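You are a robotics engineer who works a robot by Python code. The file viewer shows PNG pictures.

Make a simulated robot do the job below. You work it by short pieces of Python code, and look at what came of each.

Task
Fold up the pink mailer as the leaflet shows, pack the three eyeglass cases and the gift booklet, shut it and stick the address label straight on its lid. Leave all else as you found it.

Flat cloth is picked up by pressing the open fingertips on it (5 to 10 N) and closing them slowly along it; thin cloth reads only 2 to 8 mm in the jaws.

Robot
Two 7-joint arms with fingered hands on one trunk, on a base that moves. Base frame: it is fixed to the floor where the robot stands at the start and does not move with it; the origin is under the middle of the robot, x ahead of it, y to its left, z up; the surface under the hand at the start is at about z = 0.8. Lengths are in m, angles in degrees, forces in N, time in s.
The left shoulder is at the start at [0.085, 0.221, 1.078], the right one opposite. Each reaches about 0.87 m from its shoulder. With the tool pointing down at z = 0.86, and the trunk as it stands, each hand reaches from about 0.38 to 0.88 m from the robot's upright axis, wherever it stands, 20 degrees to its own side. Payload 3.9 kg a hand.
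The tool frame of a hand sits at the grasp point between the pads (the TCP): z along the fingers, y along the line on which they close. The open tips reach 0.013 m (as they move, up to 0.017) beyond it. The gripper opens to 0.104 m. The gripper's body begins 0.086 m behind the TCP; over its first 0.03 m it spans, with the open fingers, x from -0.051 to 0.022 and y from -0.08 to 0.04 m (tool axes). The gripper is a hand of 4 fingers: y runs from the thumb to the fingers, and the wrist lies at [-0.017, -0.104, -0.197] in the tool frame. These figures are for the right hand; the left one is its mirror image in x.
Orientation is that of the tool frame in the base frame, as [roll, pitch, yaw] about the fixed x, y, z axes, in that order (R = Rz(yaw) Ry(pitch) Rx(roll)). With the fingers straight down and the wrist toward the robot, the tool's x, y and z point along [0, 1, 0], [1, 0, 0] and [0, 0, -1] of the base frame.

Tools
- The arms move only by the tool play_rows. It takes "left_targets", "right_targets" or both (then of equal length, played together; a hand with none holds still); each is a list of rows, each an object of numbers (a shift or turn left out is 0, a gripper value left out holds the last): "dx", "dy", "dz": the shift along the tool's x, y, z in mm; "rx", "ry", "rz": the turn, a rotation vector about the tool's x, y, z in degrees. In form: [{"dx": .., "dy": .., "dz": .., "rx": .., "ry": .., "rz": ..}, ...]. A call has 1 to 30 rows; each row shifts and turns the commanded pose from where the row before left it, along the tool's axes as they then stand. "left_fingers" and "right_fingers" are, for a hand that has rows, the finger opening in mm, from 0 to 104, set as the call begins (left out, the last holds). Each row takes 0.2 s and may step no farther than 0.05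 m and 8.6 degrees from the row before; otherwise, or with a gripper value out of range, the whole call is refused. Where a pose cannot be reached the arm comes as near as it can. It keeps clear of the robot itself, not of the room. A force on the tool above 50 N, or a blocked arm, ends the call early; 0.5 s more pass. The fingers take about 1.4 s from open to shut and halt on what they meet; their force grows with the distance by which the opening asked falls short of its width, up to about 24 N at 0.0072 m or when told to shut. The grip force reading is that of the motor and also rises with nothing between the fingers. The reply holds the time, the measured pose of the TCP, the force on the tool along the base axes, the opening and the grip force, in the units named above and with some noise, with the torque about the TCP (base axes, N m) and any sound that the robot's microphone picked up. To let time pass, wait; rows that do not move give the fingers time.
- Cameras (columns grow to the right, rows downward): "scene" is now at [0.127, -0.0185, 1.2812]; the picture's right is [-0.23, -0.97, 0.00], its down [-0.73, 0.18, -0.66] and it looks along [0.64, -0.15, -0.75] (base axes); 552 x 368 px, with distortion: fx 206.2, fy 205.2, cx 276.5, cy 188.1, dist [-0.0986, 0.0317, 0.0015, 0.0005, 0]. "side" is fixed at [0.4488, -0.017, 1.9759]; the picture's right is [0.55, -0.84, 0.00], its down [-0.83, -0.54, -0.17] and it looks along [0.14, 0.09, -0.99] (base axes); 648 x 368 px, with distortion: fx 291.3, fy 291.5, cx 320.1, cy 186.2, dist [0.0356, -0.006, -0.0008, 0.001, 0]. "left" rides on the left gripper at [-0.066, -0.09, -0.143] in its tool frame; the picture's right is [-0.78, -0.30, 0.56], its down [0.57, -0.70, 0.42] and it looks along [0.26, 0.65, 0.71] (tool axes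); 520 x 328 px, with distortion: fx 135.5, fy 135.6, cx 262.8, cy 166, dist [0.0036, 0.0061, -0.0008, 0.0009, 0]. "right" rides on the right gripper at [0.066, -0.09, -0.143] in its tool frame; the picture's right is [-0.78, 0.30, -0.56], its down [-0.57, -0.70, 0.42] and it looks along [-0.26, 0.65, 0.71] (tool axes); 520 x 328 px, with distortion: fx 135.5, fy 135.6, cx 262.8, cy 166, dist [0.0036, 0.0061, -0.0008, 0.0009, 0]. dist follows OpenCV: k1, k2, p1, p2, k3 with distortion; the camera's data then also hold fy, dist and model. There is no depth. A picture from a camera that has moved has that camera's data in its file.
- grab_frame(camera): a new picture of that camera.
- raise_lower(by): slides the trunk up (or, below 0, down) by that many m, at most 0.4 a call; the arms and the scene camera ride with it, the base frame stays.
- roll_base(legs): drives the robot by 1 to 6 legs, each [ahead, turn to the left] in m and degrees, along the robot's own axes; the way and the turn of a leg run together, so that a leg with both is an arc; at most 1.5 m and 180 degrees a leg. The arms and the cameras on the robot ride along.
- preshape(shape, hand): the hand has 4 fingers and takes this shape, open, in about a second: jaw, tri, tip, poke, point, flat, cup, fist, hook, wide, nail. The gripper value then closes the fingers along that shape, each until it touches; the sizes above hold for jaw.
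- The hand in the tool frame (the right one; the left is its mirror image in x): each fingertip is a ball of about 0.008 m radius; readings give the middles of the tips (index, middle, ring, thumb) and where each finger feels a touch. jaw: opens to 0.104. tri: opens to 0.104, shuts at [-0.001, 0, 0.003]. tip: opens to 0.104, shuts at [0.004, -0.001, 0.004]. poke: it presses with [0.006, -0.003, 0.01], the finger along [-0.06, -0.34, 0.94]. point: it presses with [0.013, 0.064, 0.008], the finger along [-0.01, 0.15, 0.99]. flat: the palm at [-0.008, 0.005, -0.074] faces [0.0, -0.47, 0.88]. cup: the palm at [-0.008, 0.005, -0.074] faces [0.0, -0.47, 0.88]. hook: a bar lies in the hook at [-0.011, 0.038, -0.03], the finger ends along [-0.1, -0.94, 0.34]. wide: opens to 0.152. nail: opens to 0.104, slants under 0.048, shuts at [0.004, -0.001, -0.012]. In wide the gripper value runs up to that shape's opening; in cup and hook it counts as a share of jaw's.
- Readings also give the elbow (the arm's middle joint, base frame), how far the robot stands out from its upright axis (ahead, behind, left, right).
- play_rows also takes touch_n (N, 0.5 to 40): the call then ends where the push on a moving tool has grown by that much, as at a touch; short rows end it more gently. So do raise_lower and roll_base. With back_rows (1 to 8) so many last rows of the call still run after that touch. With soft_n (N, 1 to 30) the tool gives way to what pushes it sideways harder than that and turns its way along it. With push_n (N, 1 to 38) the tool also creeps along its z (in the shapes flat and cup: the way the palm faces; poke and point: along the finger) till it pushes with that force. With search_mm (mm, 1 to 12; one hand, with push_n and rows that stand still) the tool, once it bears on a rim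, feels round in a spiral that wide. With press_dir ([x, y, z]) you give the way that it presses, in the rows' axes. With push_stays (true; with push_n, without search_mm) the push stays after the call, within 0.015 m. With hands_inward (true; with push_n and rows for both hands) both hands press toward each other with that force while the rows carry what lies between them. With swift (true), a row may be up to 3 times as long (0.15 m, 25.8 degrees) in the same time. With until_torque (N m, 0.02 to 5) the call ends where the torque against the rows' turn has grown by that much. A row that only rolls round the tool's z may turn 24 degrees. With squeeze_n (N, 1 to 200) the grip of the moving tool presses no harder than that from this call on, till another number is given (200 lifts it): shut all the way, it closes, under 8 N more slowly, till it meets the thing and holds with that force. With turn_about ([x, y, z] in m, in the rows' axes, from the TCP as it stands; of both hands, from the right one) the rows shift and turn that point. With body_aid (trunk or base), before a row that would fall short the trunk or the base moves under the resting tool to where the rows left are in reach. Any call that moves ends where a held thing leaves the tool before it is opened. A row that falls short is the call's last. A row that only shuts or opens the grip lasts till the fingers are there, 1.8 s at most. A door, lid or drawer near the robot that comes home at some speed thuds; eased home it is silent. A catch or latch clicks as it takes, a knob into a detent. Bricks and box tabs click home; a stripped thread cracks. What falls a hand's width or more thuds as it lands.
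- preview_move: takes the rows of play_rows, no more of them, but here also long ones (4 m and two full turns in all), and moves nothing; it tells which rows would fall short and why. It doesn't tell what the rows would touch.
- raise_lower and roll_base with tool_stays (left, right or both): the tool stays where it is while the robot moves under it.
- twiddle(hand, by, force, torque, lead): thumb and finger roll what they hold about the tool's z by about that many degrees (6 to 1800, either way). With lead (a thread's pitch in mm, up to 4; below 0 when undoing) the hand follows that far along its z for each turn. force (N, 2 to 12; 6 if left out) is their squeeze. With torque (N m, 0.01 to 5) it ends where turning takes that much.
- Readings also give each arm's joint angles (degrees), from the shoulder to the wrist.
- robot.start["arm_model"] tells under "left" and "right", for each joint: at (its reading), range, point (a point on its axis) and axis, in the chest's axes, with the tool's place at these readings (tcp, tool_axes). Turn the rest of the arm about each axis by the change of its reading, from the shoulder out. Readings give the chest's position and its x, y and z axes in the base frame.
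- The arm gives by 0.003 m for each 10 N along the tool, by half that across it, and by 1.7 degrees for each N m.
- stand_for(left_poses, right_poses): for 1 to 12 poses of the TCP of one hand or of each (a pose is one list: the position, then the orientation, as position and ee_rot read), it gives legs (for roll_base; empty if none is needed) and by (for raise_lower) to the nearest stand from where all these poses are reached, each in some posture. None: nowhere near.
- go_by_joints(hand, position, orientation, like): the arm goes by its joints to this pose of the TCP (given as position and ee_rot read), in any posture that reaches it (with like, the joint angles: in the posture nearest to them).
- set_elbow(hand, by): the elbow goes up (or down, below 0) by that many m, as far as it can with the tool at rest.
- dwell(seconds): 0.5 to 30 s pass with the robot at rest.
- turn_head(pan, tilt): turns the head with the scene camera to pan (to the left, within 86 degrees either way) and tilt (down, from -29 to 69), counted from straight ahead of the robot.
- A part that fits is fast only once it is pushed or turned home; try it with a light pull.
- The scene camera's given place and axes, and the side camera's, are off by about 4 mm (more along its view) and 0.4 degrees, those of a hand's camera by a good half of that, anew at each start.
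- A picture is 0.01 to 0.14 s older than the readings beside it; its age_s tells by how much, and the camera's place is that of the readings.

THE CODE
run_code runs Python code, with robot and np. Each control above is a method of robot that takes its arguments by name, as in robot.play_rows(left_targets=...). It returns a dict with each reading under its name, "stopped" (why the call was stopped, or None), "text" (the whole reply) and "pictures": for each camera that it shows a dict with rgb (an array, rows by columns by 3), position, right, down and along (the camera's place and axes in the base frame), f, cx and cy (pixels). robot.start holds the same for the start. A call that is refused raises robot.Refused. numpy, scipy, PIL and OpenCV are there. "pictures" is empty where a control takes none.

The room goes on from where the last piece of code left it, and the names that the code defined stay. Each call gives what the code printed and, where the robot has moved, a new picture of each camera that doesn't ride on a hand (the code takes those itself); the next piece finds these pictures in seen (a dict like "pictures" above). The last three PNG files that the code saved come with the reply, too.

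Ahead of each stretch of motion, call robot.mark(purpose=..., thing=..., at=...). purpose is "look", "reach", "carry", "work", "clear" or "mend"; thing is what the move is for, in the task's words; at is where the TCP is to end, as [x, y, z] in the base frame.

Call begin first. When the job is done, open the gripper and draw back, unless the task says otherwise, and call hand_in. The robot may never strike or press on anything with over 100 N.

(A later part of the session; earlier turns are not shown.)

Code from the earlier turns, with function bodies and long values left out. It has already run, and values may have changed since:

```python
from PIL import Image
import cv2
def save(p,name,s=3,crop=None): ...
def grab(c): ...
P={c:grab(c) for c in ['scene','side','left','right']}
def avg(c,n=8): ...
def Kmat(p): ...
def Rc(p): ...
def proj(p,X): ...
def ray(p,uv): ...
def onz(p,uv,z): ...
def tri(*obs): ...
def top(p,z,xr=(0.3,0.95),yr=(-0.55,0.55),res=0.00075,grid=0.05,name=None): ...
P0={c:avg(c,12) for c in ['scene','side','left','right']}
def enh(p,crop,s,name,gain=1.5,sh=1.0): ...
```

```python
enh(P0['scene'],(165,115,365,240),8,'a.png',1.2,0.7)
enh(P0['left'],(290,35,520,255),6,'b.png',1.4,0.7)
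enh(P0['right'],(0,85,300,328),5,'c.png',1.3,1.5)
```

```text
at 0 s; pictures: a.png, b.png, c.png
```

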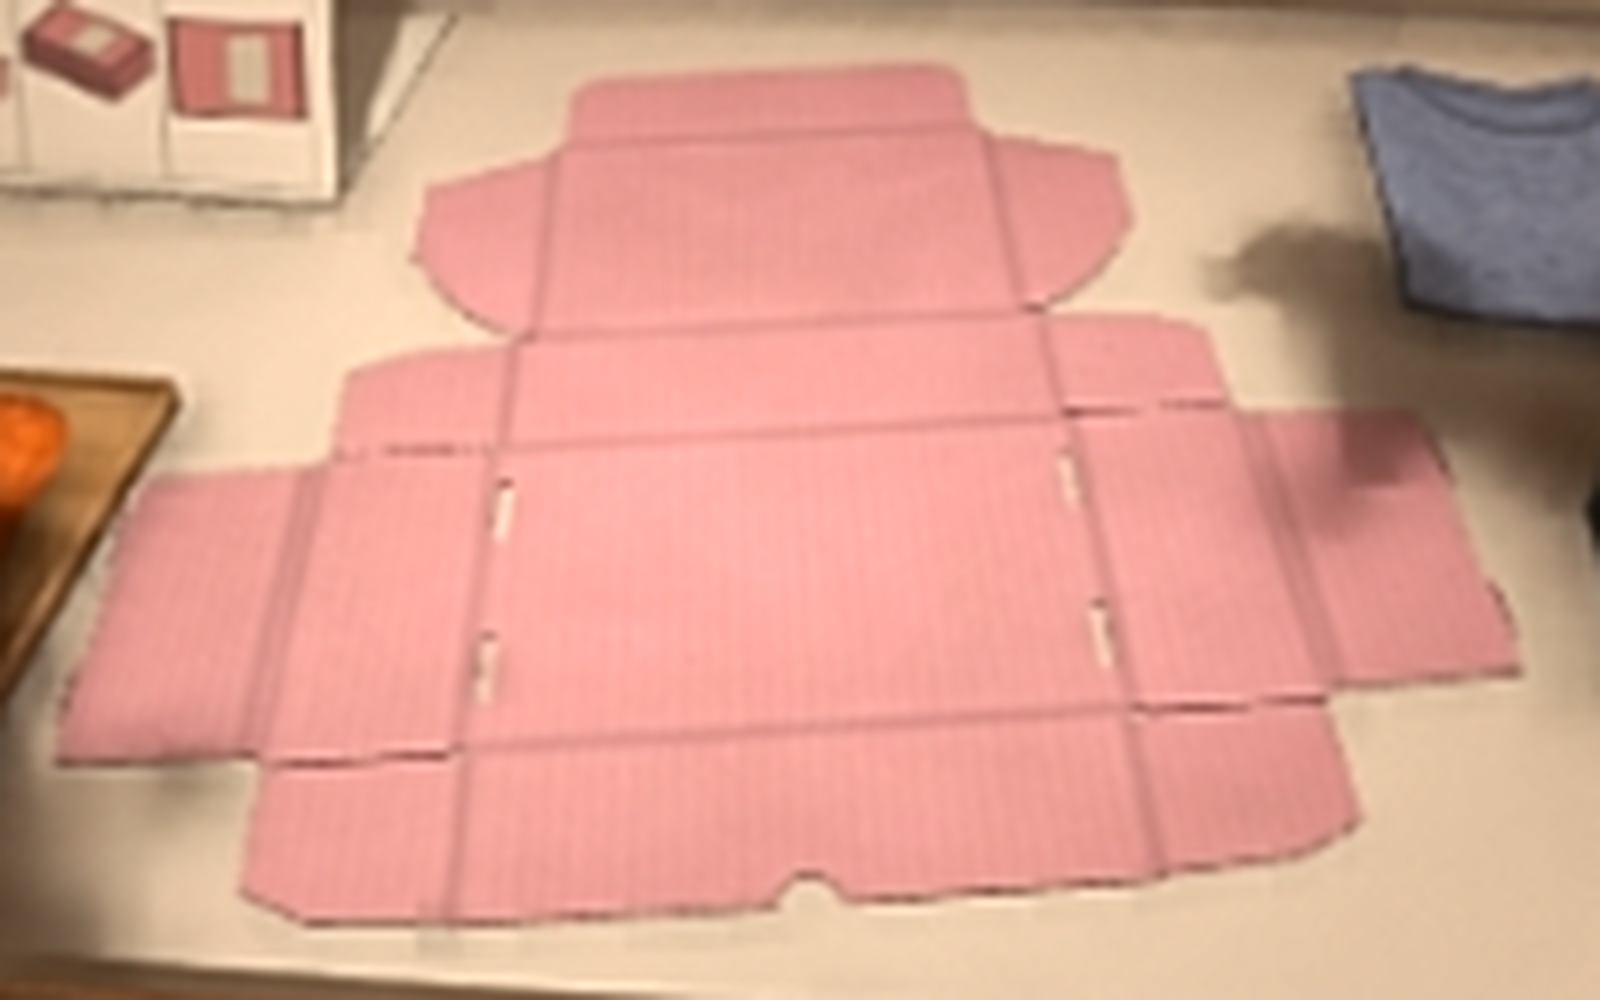

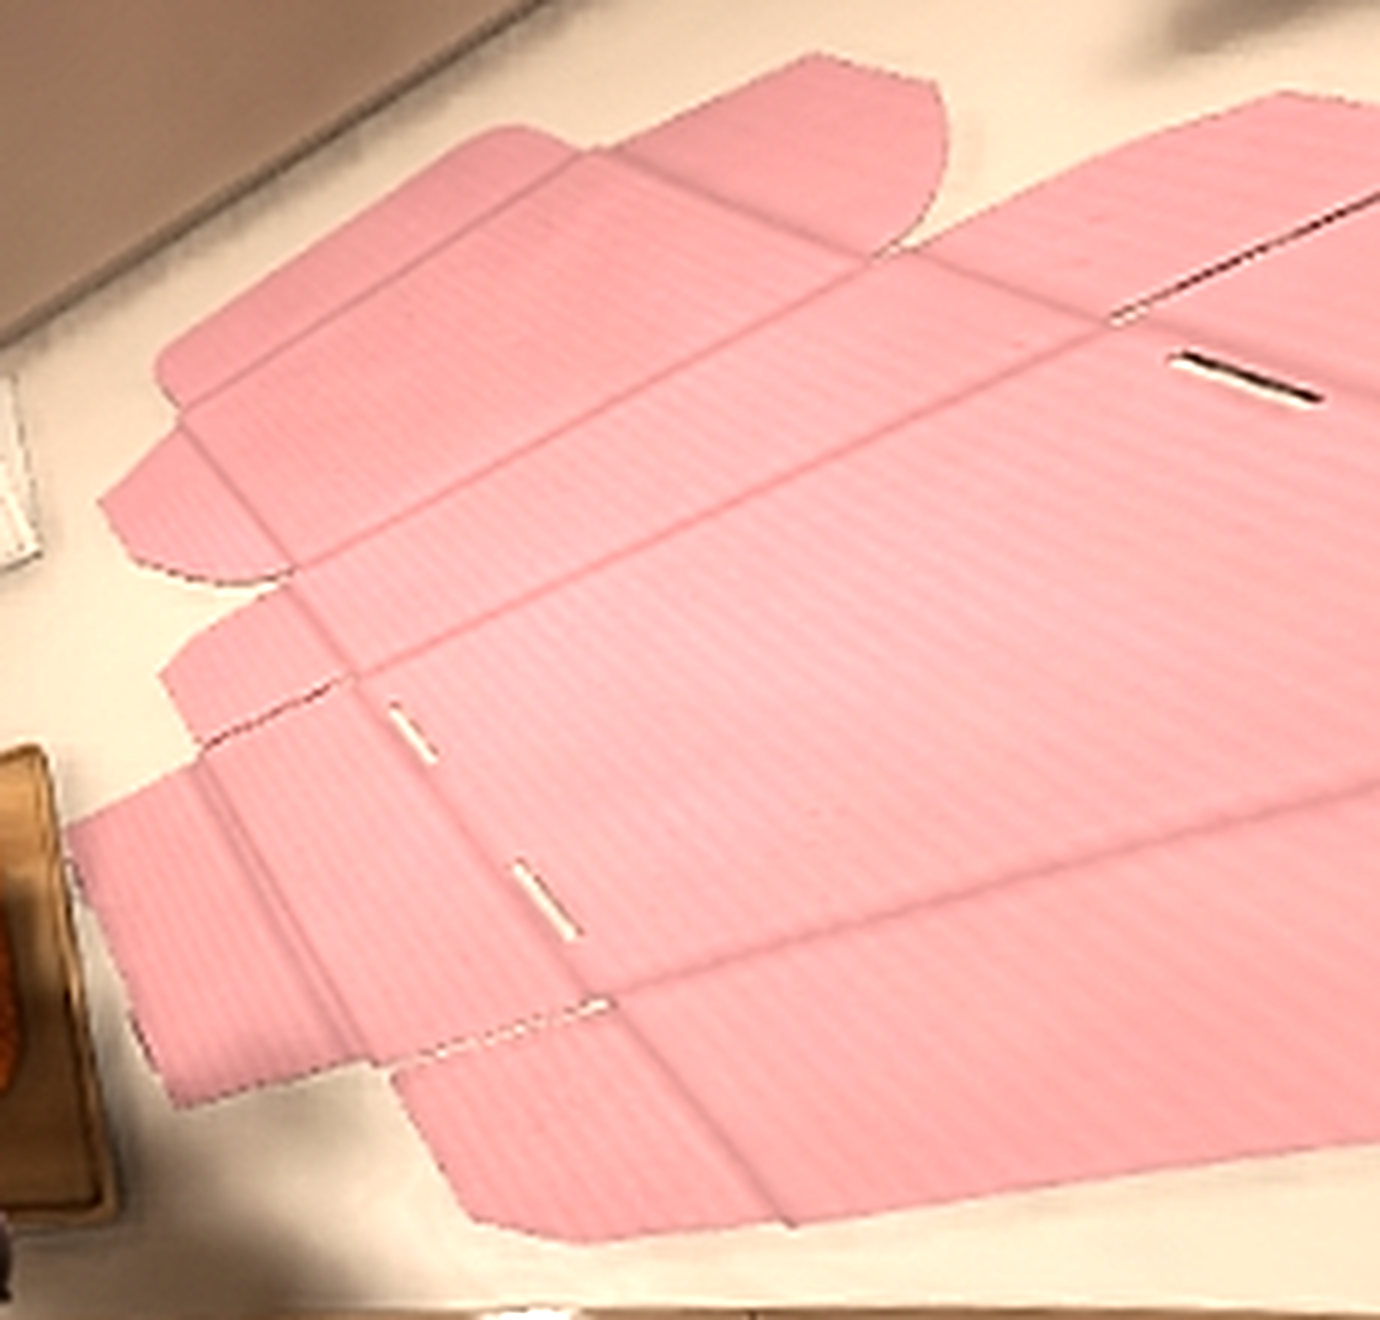

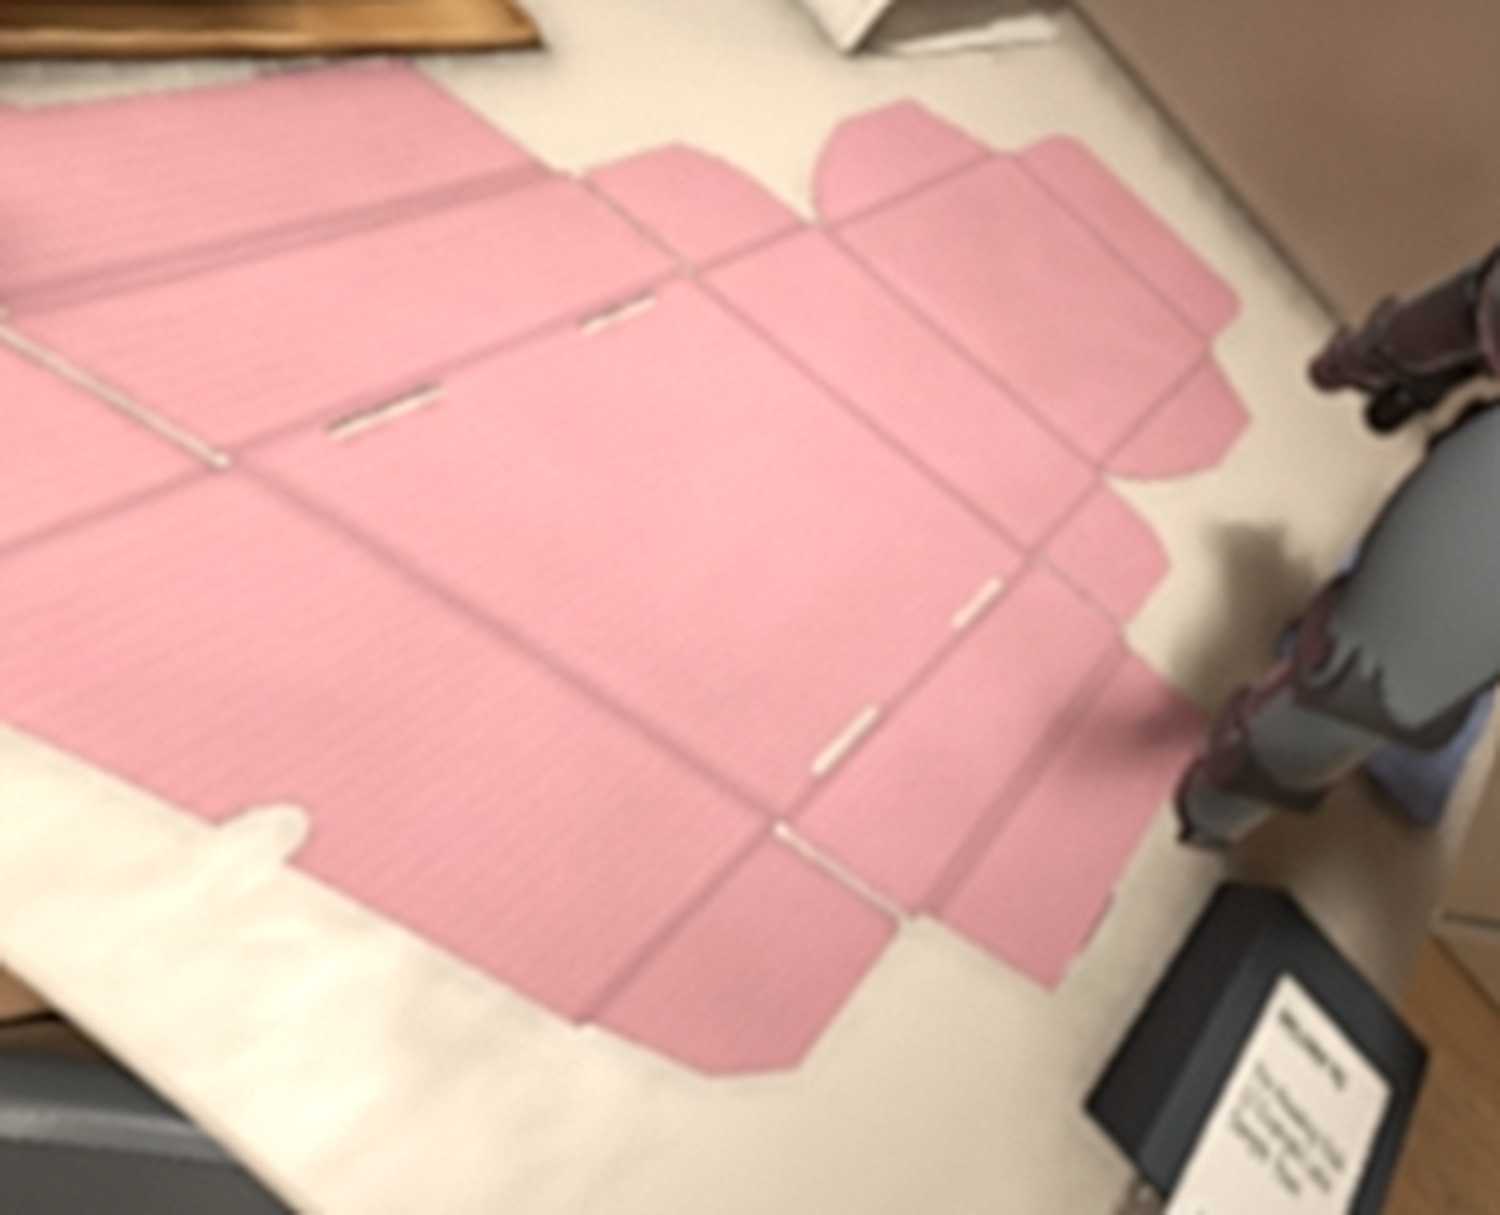

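```python
from scipy.optimize import least_squares
from scipy.spatial.transform import Rotation as Rot
def uvc(U,c,s): return np.array(c)+(np.array(U)+0.5)/s-0.5
sc=dict(BL=(497,449),BR=(1067,413),FR=(1127,706),FL=(463,750),sLb=(503,511),sLf=(486,668),sRb=(1070,474),sRf=(1102,633),iLb=(148,478),iLf=(57,763),iRf=(1522,672),hL=(535,335),hR=(1025,308),wL=(428,186),wR=(1117,155),tL=(562,152),tR=(982,128),fL=(452,922),fR=(1165,876))
lf=dict(BL=(357,678),BR=(1118,320),FL=(612,1000),sLb=(413,733),sLf=(545,900),sRb=(1247,382),iLb=(65,828),iLf=(176,1108),hL=(297,568),hR=(875,260),wL=(98,498),wR=(815,52),tL=(183,415),tR=(590,148),fL=(795,1227))
rt=dict(BL=(692,271),BR=(1032,555),FR=(778,824),FL=(228,462),sLb=(618,313),sLf=(385,412),sRb=(978,603),sRf=(845,741),iLb=(405,60),iRf=(1052,992),hL=(825,228),hR=(1100,467),wL=(910,98),wR=(1252,418),tL=(1005,153),tR=(1210,343),fR=(580,1024))
sd=dict(BL=(695,402),BR=(1016,454),FR=(981,662),FL=(661,610),sLb=(695,451),sLf=(676,561),sRb=(1002,501),sRf=(984,612),iLb=(497,376),iLf=(464,568),hL=(726,305),hR=(1022,355),wL=(669,128),wR=(1131,204),tL=(760,103),tR=(1052,151),fL=(648,702),fR=(966,754))
OBS={'scene':{k:uvc(v,(165,115),8) for k,v in sc.items()},'left':{k:uvc(v,(290,35),6) for k,v in lf.items()},'right':{k:uvc(v,(0,85),5) for k,v in rt.items()},
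 'side':{k:proj(P0['side'],[0.95-v[1]*0.00075,0.55-v[0]*0.00075,0.8]) for k,v in sd.items()}}
names=list(sc); cams=['scene','side','left','right']
def corr(p,c):
    # c: 3 shift in cam axes, 3 rotvec in cam axes
    q=dict(p); R=Rc(p); q['position']=p['position']+R.T@c[:3]
    R2=Rot.from_rotvec(c[3:]).as_matrix()@R
    q['right'],q['down'],q['along']=R2; return q
sig={'scene':[.003,.003,.005]+[np.radians(.3)]*3,'side':[.003,.003,.005]+[np.radians(.3)]*3,'left':[.002,.002,.003]+[np.radians(.2)]*3,'right':[.002,.002,.003]+[np.radians(.2)]*3}
def res(v,off):
    C=v[:24].reshape(4,6);X=v[24:].reshape(-1,3);r=[]
    for i,c in enumerate(cams):
        p=corr(P0[c],C[i]); r+=list(C[i]/sig[c])
        for k,uv in OBS[c].items(): r+=list((proj(p,X[names.index(k)])-uv-off)/0.4)
    return np.array(r)
X0=np.array([onz(P0['scene'],OBS['scene'][k],0.8) for k in names])
for off in [0.5,0.0]:
    s=least_squares(res,np.r_[np.zeros(24),X0.ravel()],args=(off,),x_scale=0.001)
    print(off,s.cost); C=s.x[:24].reshape(4,6);X=s.x[24:].reshape(-1,3)
    print(np.round(C[:,:3]*1000,1),np.round(np.degrees(C[:,3:]),2))
    for k,x in zip(names,X): print(k,np.round(x,4))
```

```text
0.5 19.25924863731663
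[[ 0.8 -0.7 -5.1]
 [ 0.9 -0.7  1.1]
 [-0.3 -0.3  0. ]
 [-1.   0.5  0.8]] [[-0.36 -0.03 -0.32]
 [-0.12 -0.13 -0.09]
 [ 0.07 -0.07  0.04]
 [-0.02  0.07  0.13]]
BL [0.6533 0.0231 0.8068]
BR [ 0.6137 -0.2144  0.8077]
FR [ 0.457 -0.188  0.809]
FL [0.4959 0.0486 0.8085]
sLb [0.6152 0.0248 0.807 ]
sLf [0.5325 0.0388 0.8077]
sRb [ 0.5762 -0.204   0.8076]
sRf [ 0.4935 -0.1903  0.8076]
iLb [0.6708 0.1714 0.8085]
iLf [0.5287 0.1973 0.8044]
iRf [ 0.4386 -0.3391  0.8053]
hL [0.7233 0.0019 0.8083]
hR [ 0.6876 -0.219   0.8065]
wL [0.856  0.0428 0.808 ]
wR [ 0.7977 -0.3008  0.8077]
tL [ 0.8733 -0.0259  0.805 ]
tR [ 0.8382 -0.2407  0.8069]
fL [0.4269 0.0593 0.8062]
fR [ 0.3873 -0.1757  0.8077]
0.0 20.764823433591246
[[ 1.  -0.5 -4.7]
 [ 1.3 -0.5  2.1]
 [-0.4  0.2  0.6]
 [-0.4  0.2  0.1]] [[-0.34 -0.01 -0.34]
 [-0.1  -0.18 -0.07]
 [ 0.11 -0.08  0.05]
 [-0.03  0.03  0.08]]
BL [0.6539 0.0243 0.8086]
BR [ 0.6142 -0.2126  0.8092]
FR [ 0.4577 -0.1865  0.8103]
FL [0.4967 0.0496 0.8097]
sLb [0.6158 0.0261 0.8086]
sLf [0.5332 0.0398 0.809 ]
sRb [ 0.5767 -0.2023  0.809 ]
sRf [ 0.4942 -0.1887  0.809 ]
iLb [0.6715 0.1724 0.81  ]
iLf [0.5295 0.1981 0.8058]
iRf [ 0.4392 -0.3371  0.8069]
hL [0.7237 0.0033 0.8102]
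hR [ 0.688  -0.217   0.8081]
wL [0.8559 0.0442 0.8104]
wR [ 0.798  -0.2984  0.8094]
tL [ 0.8731 -0.0242  0.8074]
tR [ 0.8384 -0.2384  0.8088]
fL [0.4276 0.0602 0.8077]
fR [ 0.3881 -0.1743  0.809 ]
at 0 s; pictures: none, as the robot has not moved
```

```python
CC={c:C[i].copy() for i,c in enumerate(cams)}   # off=0 solution
def cam(c,n=4): 
    return corr(avg(c,n),CC[c])
Q0={c:corr(P0[c],CC[c]) for c in cams}
enh(P0['scene'],(25,145,200,230),9,'a.png',1.4,0.7)
enh(P0['scene'],(325,110,445,260),8,'b.png',1.4,0.7)
enh(P0['side'],(190,0,648,368),3,'c.png',1.3,0.5)
```

```text
at 0 s; pictures: a.png, b.png, c.png
```

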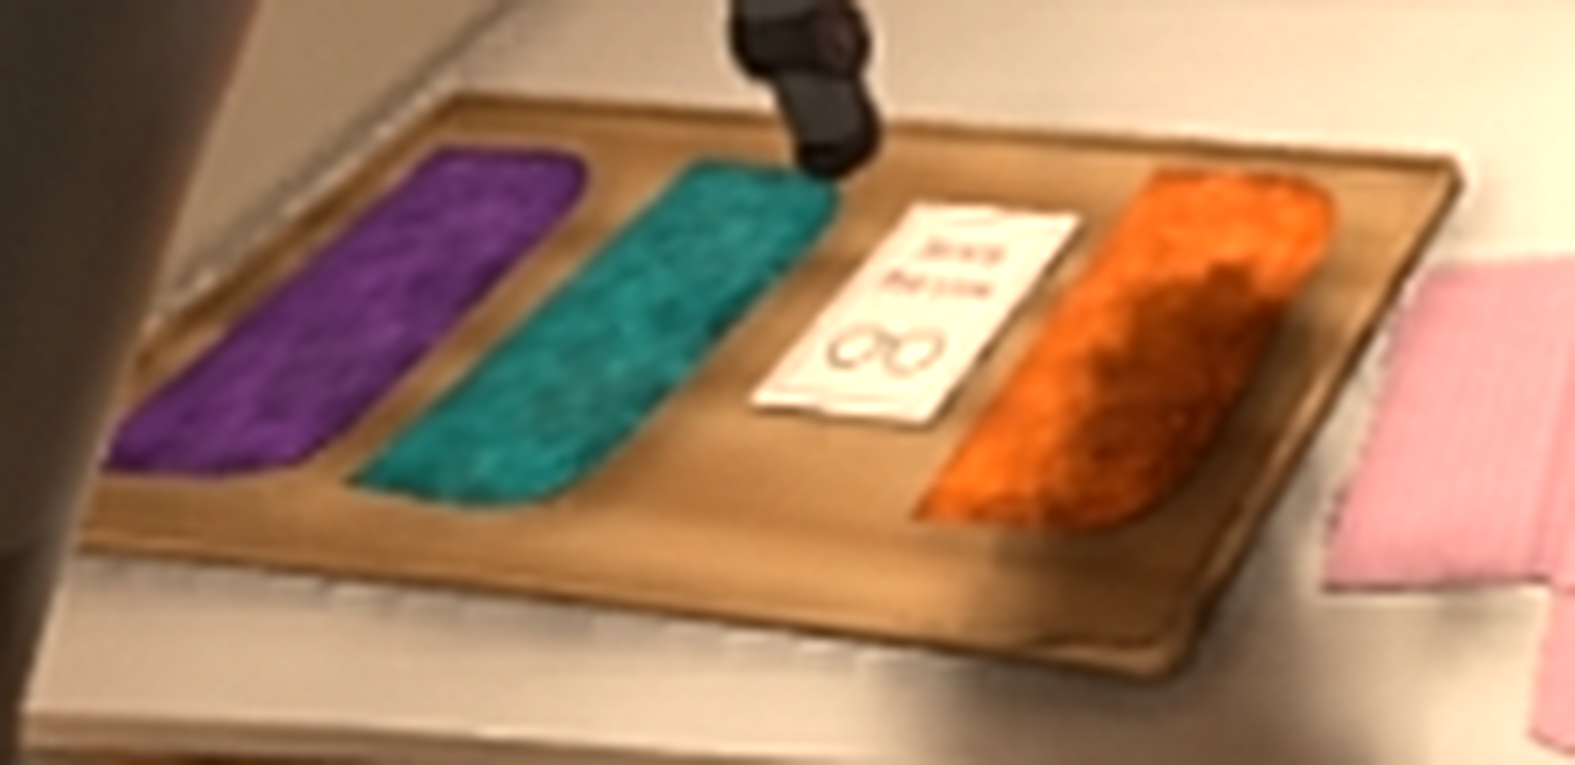

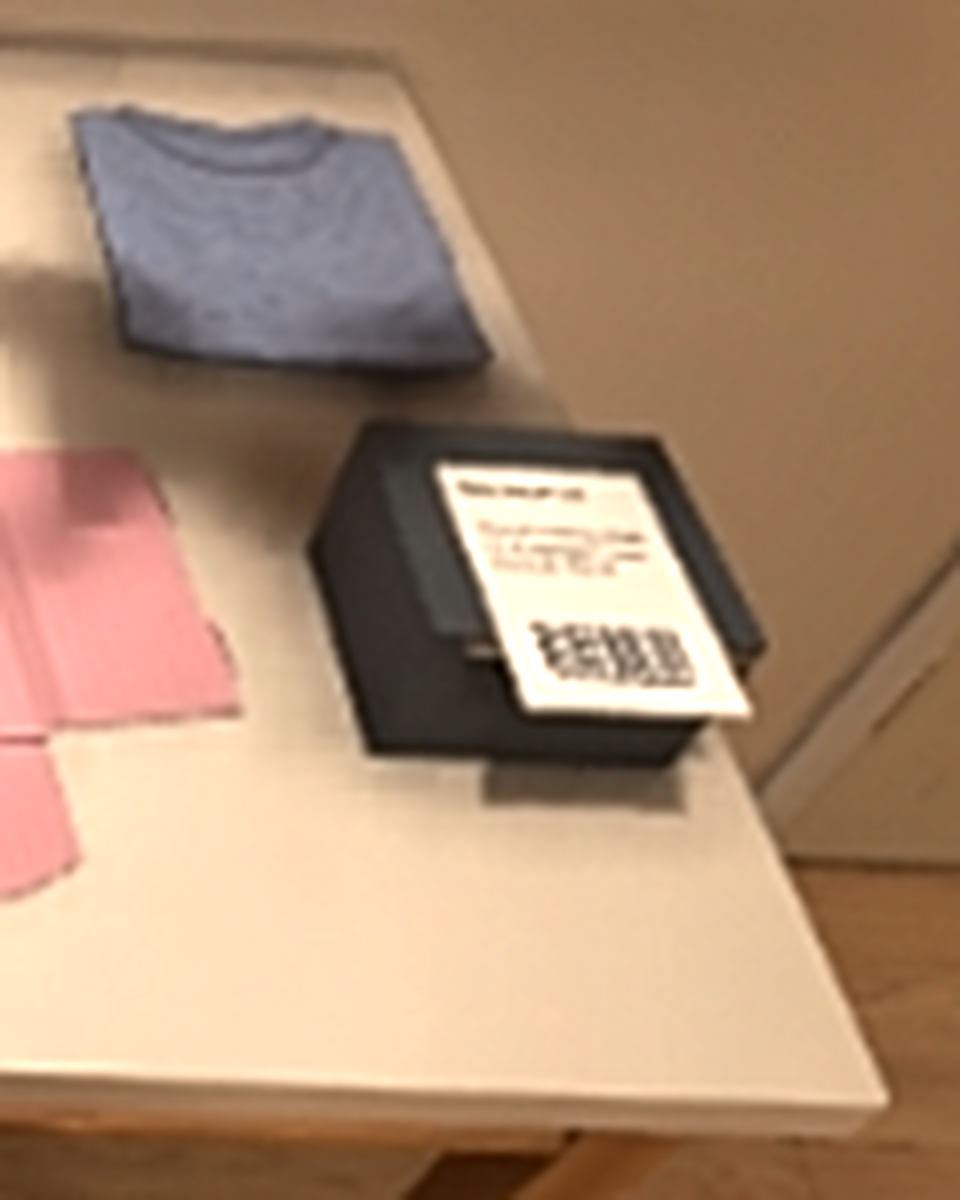

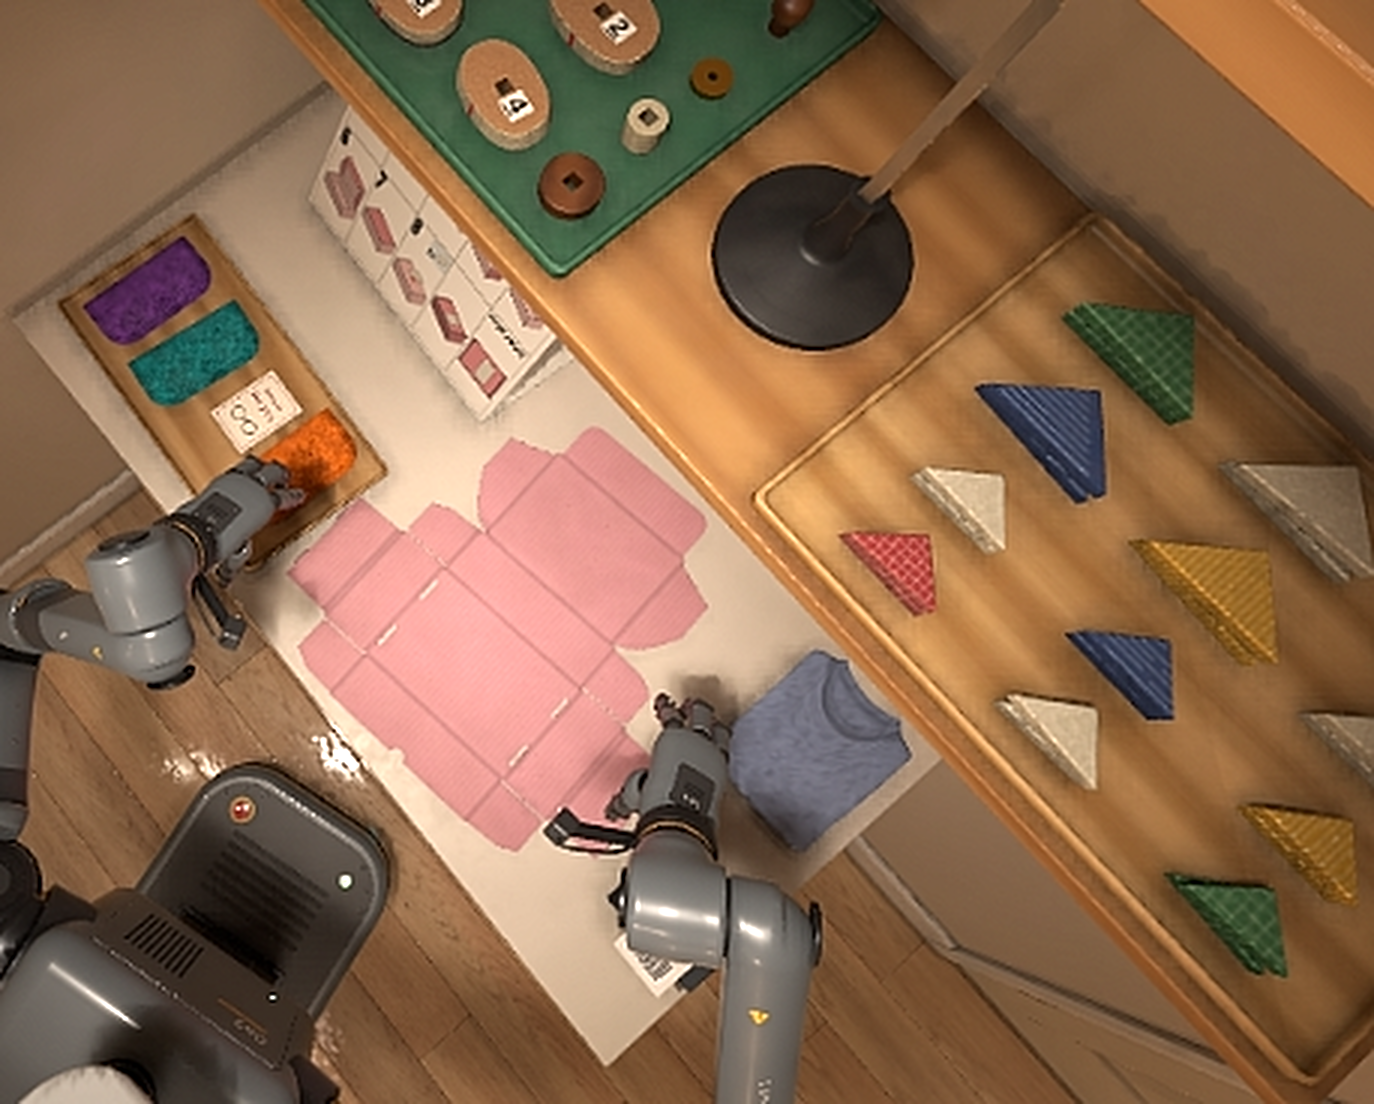

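```python
np.set_printoptions(precision=4,suppress=True,linewidth=150)
zt=0.806
S=Q0['side'];N=Q0['scene'];Lf=Q0['left'];Rt=Q0['right']
sdp=lambda U:uvc(U,(190,0),3)
print('table corners',onz(S,sdp((12,316)),zt),onz(S,sdp((610,1066)),zt),onz(N,uvc((888,1100),(325,110),8),zt),onz(N,uvc((392,68),(325,110),8),zt))
print('wall foot',onz(N,uvc((392,55),(325,110),8),zt),onz(N,uvc((0,40),(325,110),8),zt),onz(Lf,uvc((0,340),(290,35),6),zt),onz(Lf,uvc((540,0),(290,35),6),zt))
a=onz(S,sdp((12,316)),zt);b=onz(S,sdp((610,1066)),zt)
e=(a-b)/np.linalg.norm(a-b); nt=np.array([e[1],-e[0],0]); print('table dir',e,np.degrees(np.arctan2(nt[1],nt[0])),'front',a@nt,b@nt)
wallp=onz(Lf,uvc((540,0),(290,35),6),zt)@nt; print('wall',wallp,onz(N,uvc((392,55),(325,110),8),zt)@nt)
for U in [(900,50),(1100,215),(1300,400)]:
    d=ray(S,sdp(U)); print('shelf',S['position']+d*(wallp-S['position']@nt)/(d@nt))
for z in (1.3,1.4,1.5):
    print(z,[onz(S,sdp(U),z)@nt for U in [(265,0),(600,385),(1300,1090)]])
# label & dispenser
lab=lambda U:uvc(U,(325,110),8); r5=lambda U:uvc(U,(0,85),5)
print('label BL',tri((N,lab((438,463))),(Rt,r5((1287,975)))))
print('label BR',tri((N,lab((635,474))),(Rt,r5((1390,1092)))))
print('label FR',tri((N,lab((752,716))),(S,sdp((657,996)))))
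print('label FL',tri((N,lab((524,712))),(S,sdp((614,941)))))
print('disp foot',onz(N,lab((308,550)),zt),onz(N,lab((368,755)),zt),onz(N,lab((665,768)),zt))
t9=lambda U:uvc(U,(25,145),9)
print('booklet',[tri((N,t9(p)),(S,sdp(q))) for p,q in [((915,200),(272,369)),((1082,216),(302,410)),((930,422),(241,454)),((750,402),(210,412))]])
print('tray',[tri((N,t9(p)),(S,sdp(q))) for p,q in [((455,92),(193,214)),((1460,160),(388,467))]])
print('cases corner',[tri((N,t9(p)),(S,sdp(q))) for p,q in [((1150,172),(329,407)),((692,162),(233,299)),((345,483),(129,364)),((432,149),(186,237))]])
```

```text
table corners [0.6227 0.7295 0.806 ] [ 0.2425 -0.4741  0.806 ] [ 0.2403 -0.4685  0.806 ] [ 0.855  -0.6629  0.806 ]
wall foot [ 0.8686 -0.6715  0.806 ] [ 0.9328 -0.4477  0.806 ] [1.0794 0.0073 0.806 ] [ 0.9681 -0.3196  0.806 ]
table dir [0.3013 0.9535 0.    ] -17.534311201085135 front 0.3740284371962775 0.3740284371962775
wall 1.0193687962182798 1.0305757357152217
shelf [ 1.0472 -0.069   1.4026]
shelf [ 0.9933 -0.2397  1.4158]
shelf [ 0.9417 -0.403   1.416 ]
1.3 [np.float64(0.7382306818771361), np.float64(0.73185411930054), np.float64(0.7568161628853741)]
1.4 [np.float64(0.6931790468402224), np.float64(0.6877486666332852), np.float64(0.7090067325237247)]
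1.5 [np.float64(0.6481274118033087), np.float64(0.64364321396603), np.float64(0.6611973021620752)]
label BL (array([ 0.4782, -0.416 ,  0.8824]), [array([ 0.1, -0. ]), array([-0.1, -0.1])])
label BR (array([ 0.4548, -0.4868,  0.8834]), [array([ 0.3, -0.1]), array([-0.3, -0.3])])
label FR (array([ 0.3487, -0.4547,  0.8783]), [array([-0.2, -0. ]), array([0.1, 0.2])])
label FL (array([ 0.3728, -0.3851,  0.8725]), [array([-0.1, -0. ]), array([0. , 0.1])])
disp foot [ 0.511  -0.4061  0.806 ] [ 0.4095 -0.3737  0.806 ] [ 0.3755 -0.4819  0.806 ]
booklet [(array([0.7556, 0.3755, 0.8186]), [array([ 0.1, -0. ]), array([-0.1, -0. ])]), (array([0.7299, 0.3073, 0.8162]), [array([-0.1,  0. ]), array([0.1, 0. ])]), (array([0.6321, 0.3433, 0.8141]), [array([ 0.1, -0. ]), array([-0.1, -0. ])]), (array([0.6579, 0.4126, 0.8156]), [array([ 0.1, -0. ]), array([-0.1, -0. ])])]
tray [(array([0.8848, 0.5995, 0.821 ]), [array([ 0.2, -0. ]), array([-0.2, -0.1])]), (array([0.7275, 0.1626, 0.8134]), [array([-0.4,  0.1]), array([0.3, 0.1])])]
cases corner [(array([0.7534, 0.2822, 0.8141]), [array([ 0.9, -0.2]), array([-0.7, -0.2])]), (array([0.8119, 0.4812, 0.8154]), [array([ 0.2, -0. ]), array([-0.2, -0. ])]), (array([0.6527, 0.547 , 0.8165]), [array([ 0.5, -0.2]), array([-0.3, -0. ])]), (array([0.85  , 0.5928, 0.8176]), [array([ 1.5, -0.3]), array([-1.1, -0.2])])]
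at 0 s; pictures: none, as the robot has not moved
```

```python
enh(P0['scene'],(300,0,400,115),10,'a.png',2.2,0.7)
enh(P0['scene'],(40,55,150,175),10,'b.png',2.2,0.7)
enh(P0['left'],(120,120,310,270),7,'c.png',2.5,0.7)
```

```text
at 0 s; pictures: a.png, b.png, c.png
```

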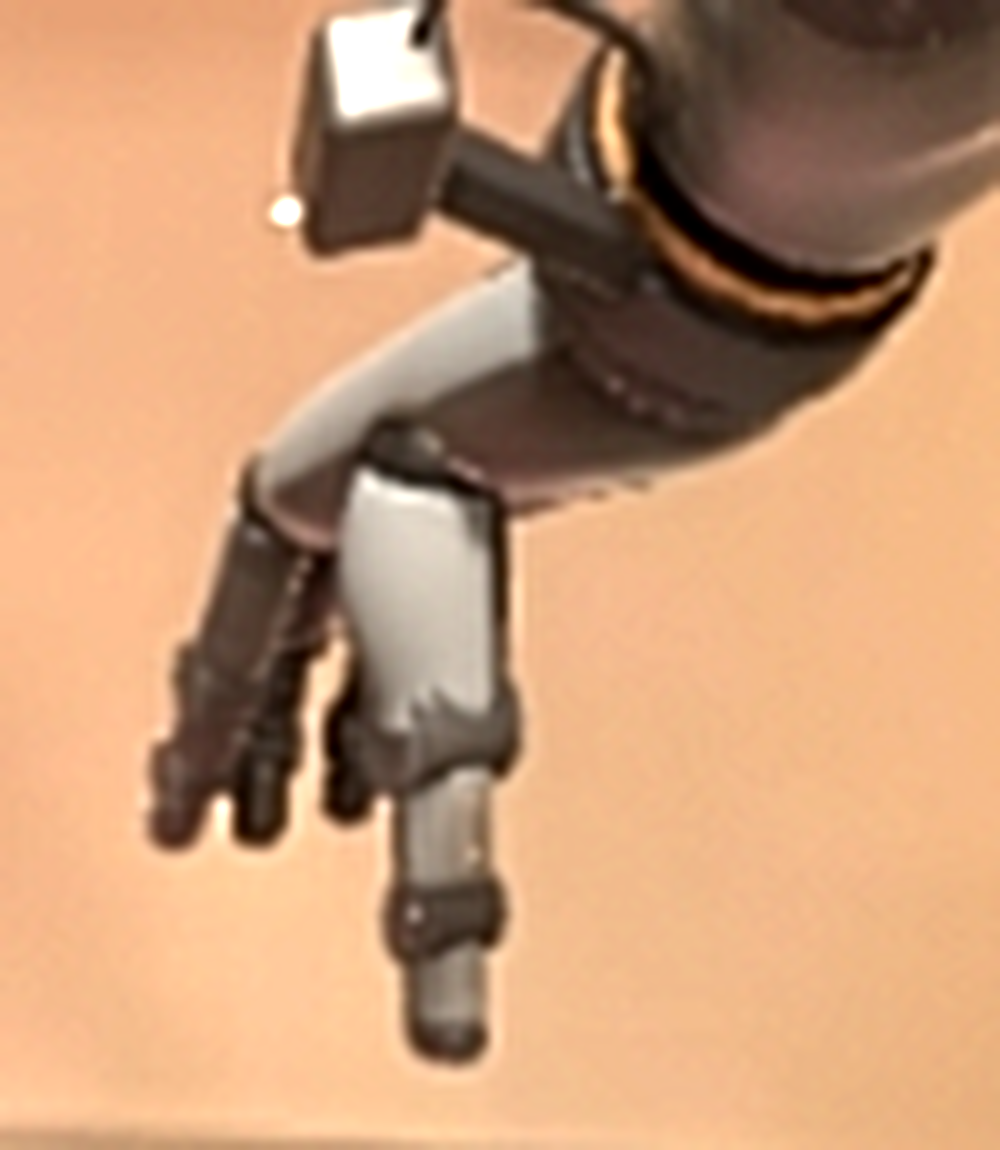

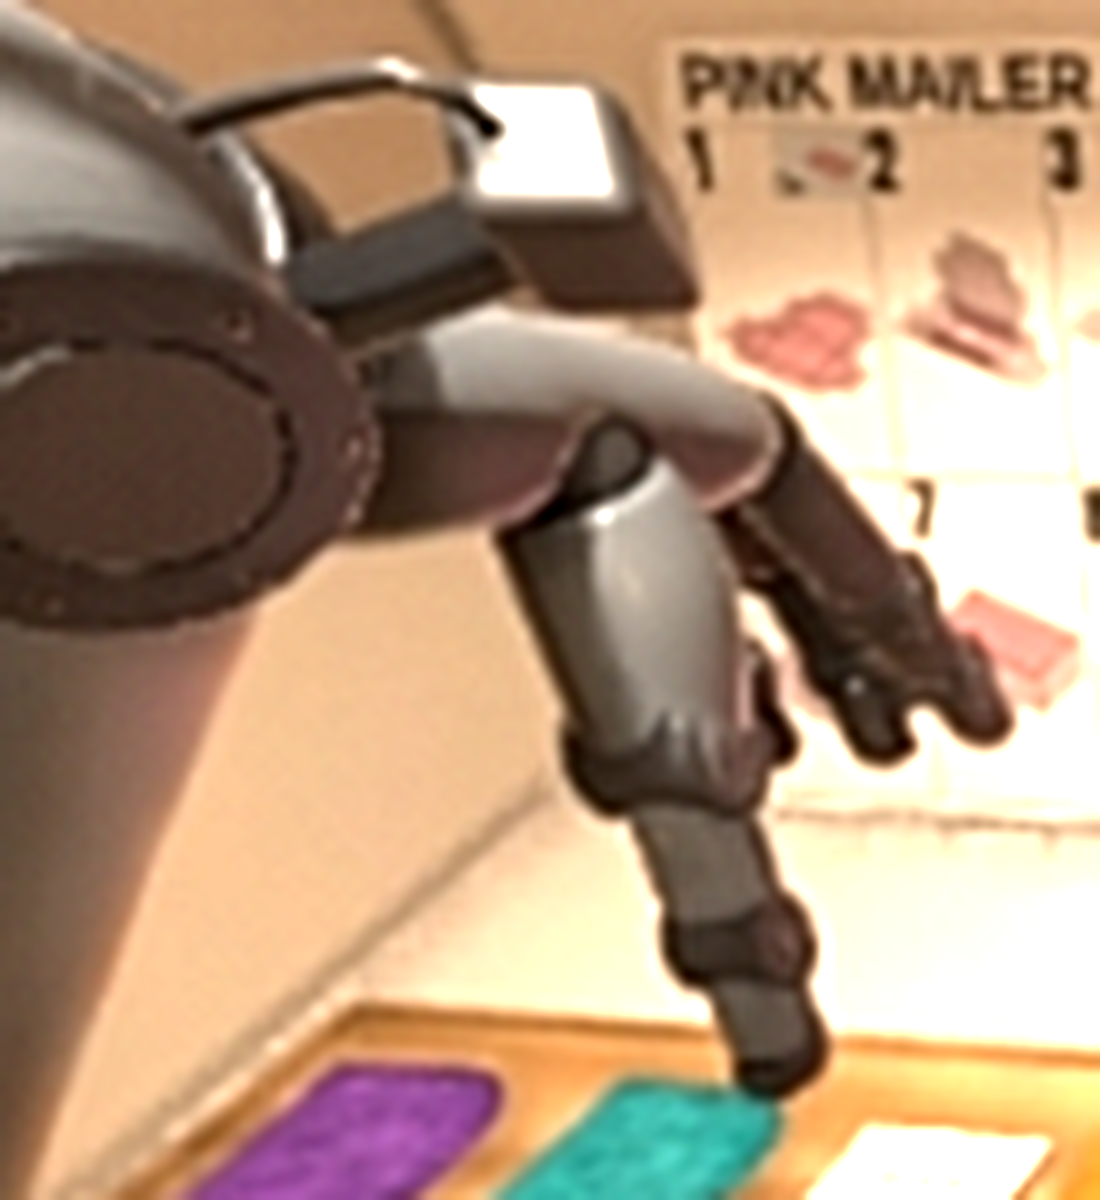

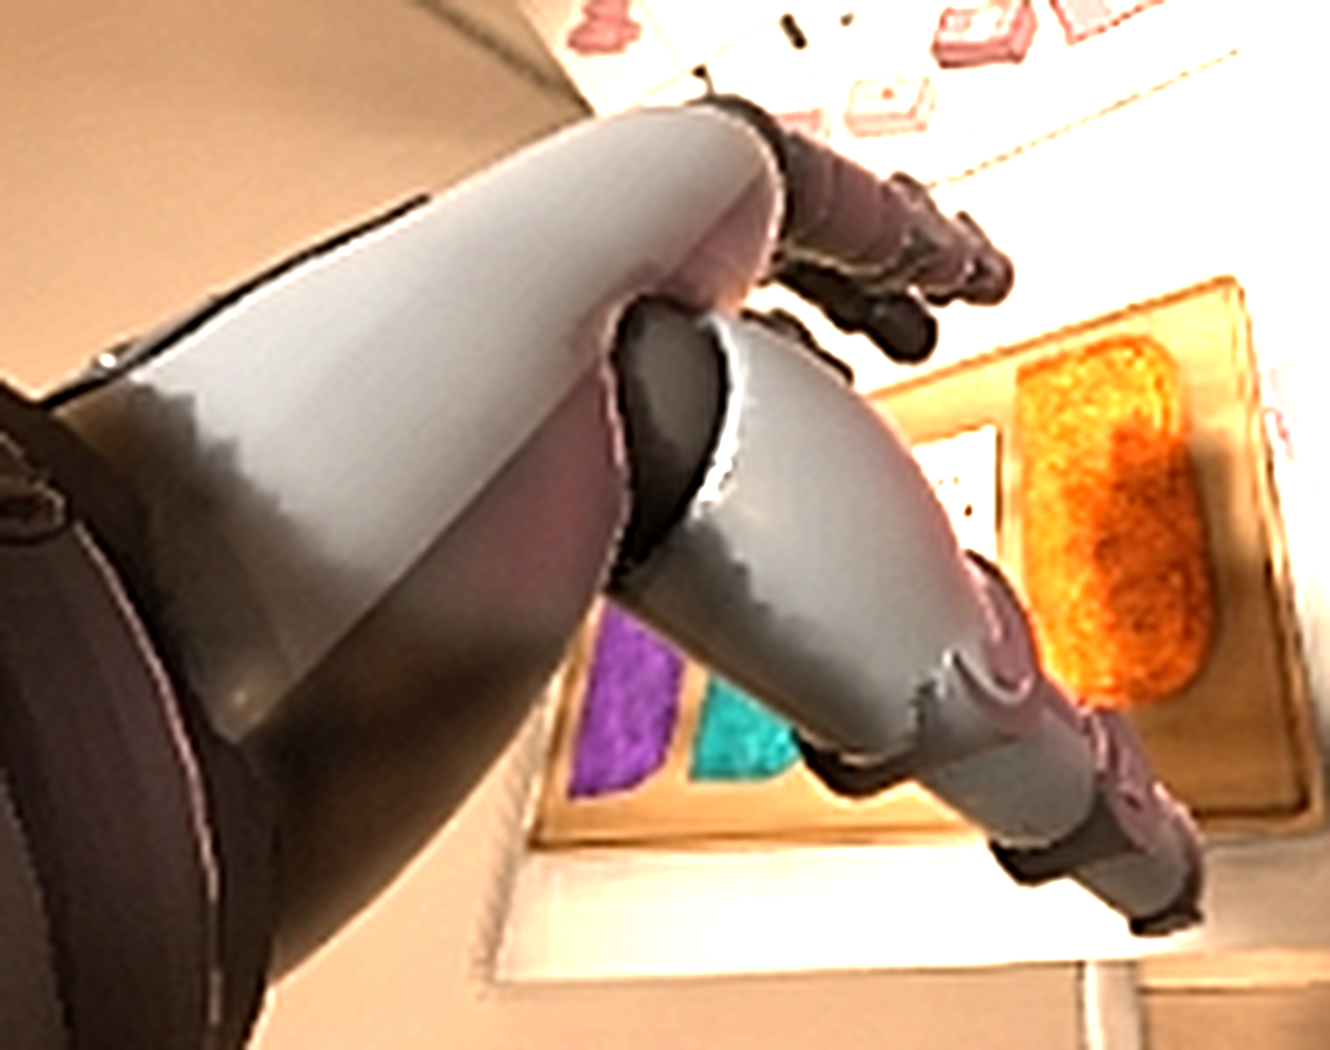

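```python
def Rof(rpy): return Rot.from_euler('xyz',rpy,degrees=True).as_matrix()
def rpy(R): return Rot.from_matrix(R).as_euler('xyz',degrees=True)
st=robot.start
def circ(p,c,r,n=40):
    d=c-p['position'];d/=np.linalg.norm(d);a=np.cross(d,[0.1,0.2,1]);a/=np.linalg.norm(a);b=np.cross(d,a)
    t=np.linspace(0,2*np.pi,n); return c+r*(np.outer(np.cos(t),a)+np.outer(np.sin(t),b))
def ov(p,crop,s,lines=(),gain=1.5,sh=0.7,name=None,gamma=1.0):
    x0,y0,x1,y1=[int(v) for v in crop]; H,W=p['rgb'].shape[:2]
    x0=max(0,x0);y0=max(0,y0);x1=min(W,x1);y1=min(H,y1)
    im=p['rgb'][y0:y1,x0:x1].astype(np.float32)
    im=255*(im/255)**gamma
    im=cv2.resize(im,None,fx=s,fy=s,interpolation=cv2.INTER_CUBIC)
    im=(im+sh*(im-cv2.GaussianBlur(im,(0,0),s*0.9)))*gain
    im=np.ascontiguousarray(np.clip(im,0,255).astype(np.uint8))
    for L,col in lines:
        uv=proj(p,np.array(L)); 
        U=(uv-[x0,y0]+0.5)*s-0.5
        for a,b,ua,ub in zip(U[:-1],U[1:],uv[:-1],uv[1:]):
            if ua[0]>-5e3 and ub[0]>-5e3: cv2.line(im,tuple(np.round(a*16).astype(int)),tuple(np.round(b*16).astype(int)),col,1,cv2.LINE_AA,4)
    if name: Image.fromarray(im).save(name)
    return im
ims=[]
for h,c in [('left','left'),('left','scene'),('right','right'),('right','scene')]:
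    p=Q0[c];R=Rof(st[h+'_ee_rot']);T=np.array(st[h+'_position'])
    tp=T+R@np.array(st[h+'_fingertips'][3]); uv=proj(p,tp)
    L=[(circ(p,tp,0.008),(0,255,0)),([tp,tp+R[:,0]*0.012],(255,0,0)),([tp,tp-R[:,1]*0.012],(255,255,0)),([tp,tp+R[:,2]*0.012],(0,100,255))]
    ims.append(ov(p,(uv[0]-20,uv[1]-24,uv[0]+20,uv[1]+16),18,L,1.5,0.5,gamma=0.6))
ims=[cv2.resize(i,(720,720)) for i in ims]
Image.fromarray(np.vstack([np.hstack(ims[:2]),np.hstack(ims[2:])])).save('a.png')
```

```text
at 0 s; pictures: a.png
```

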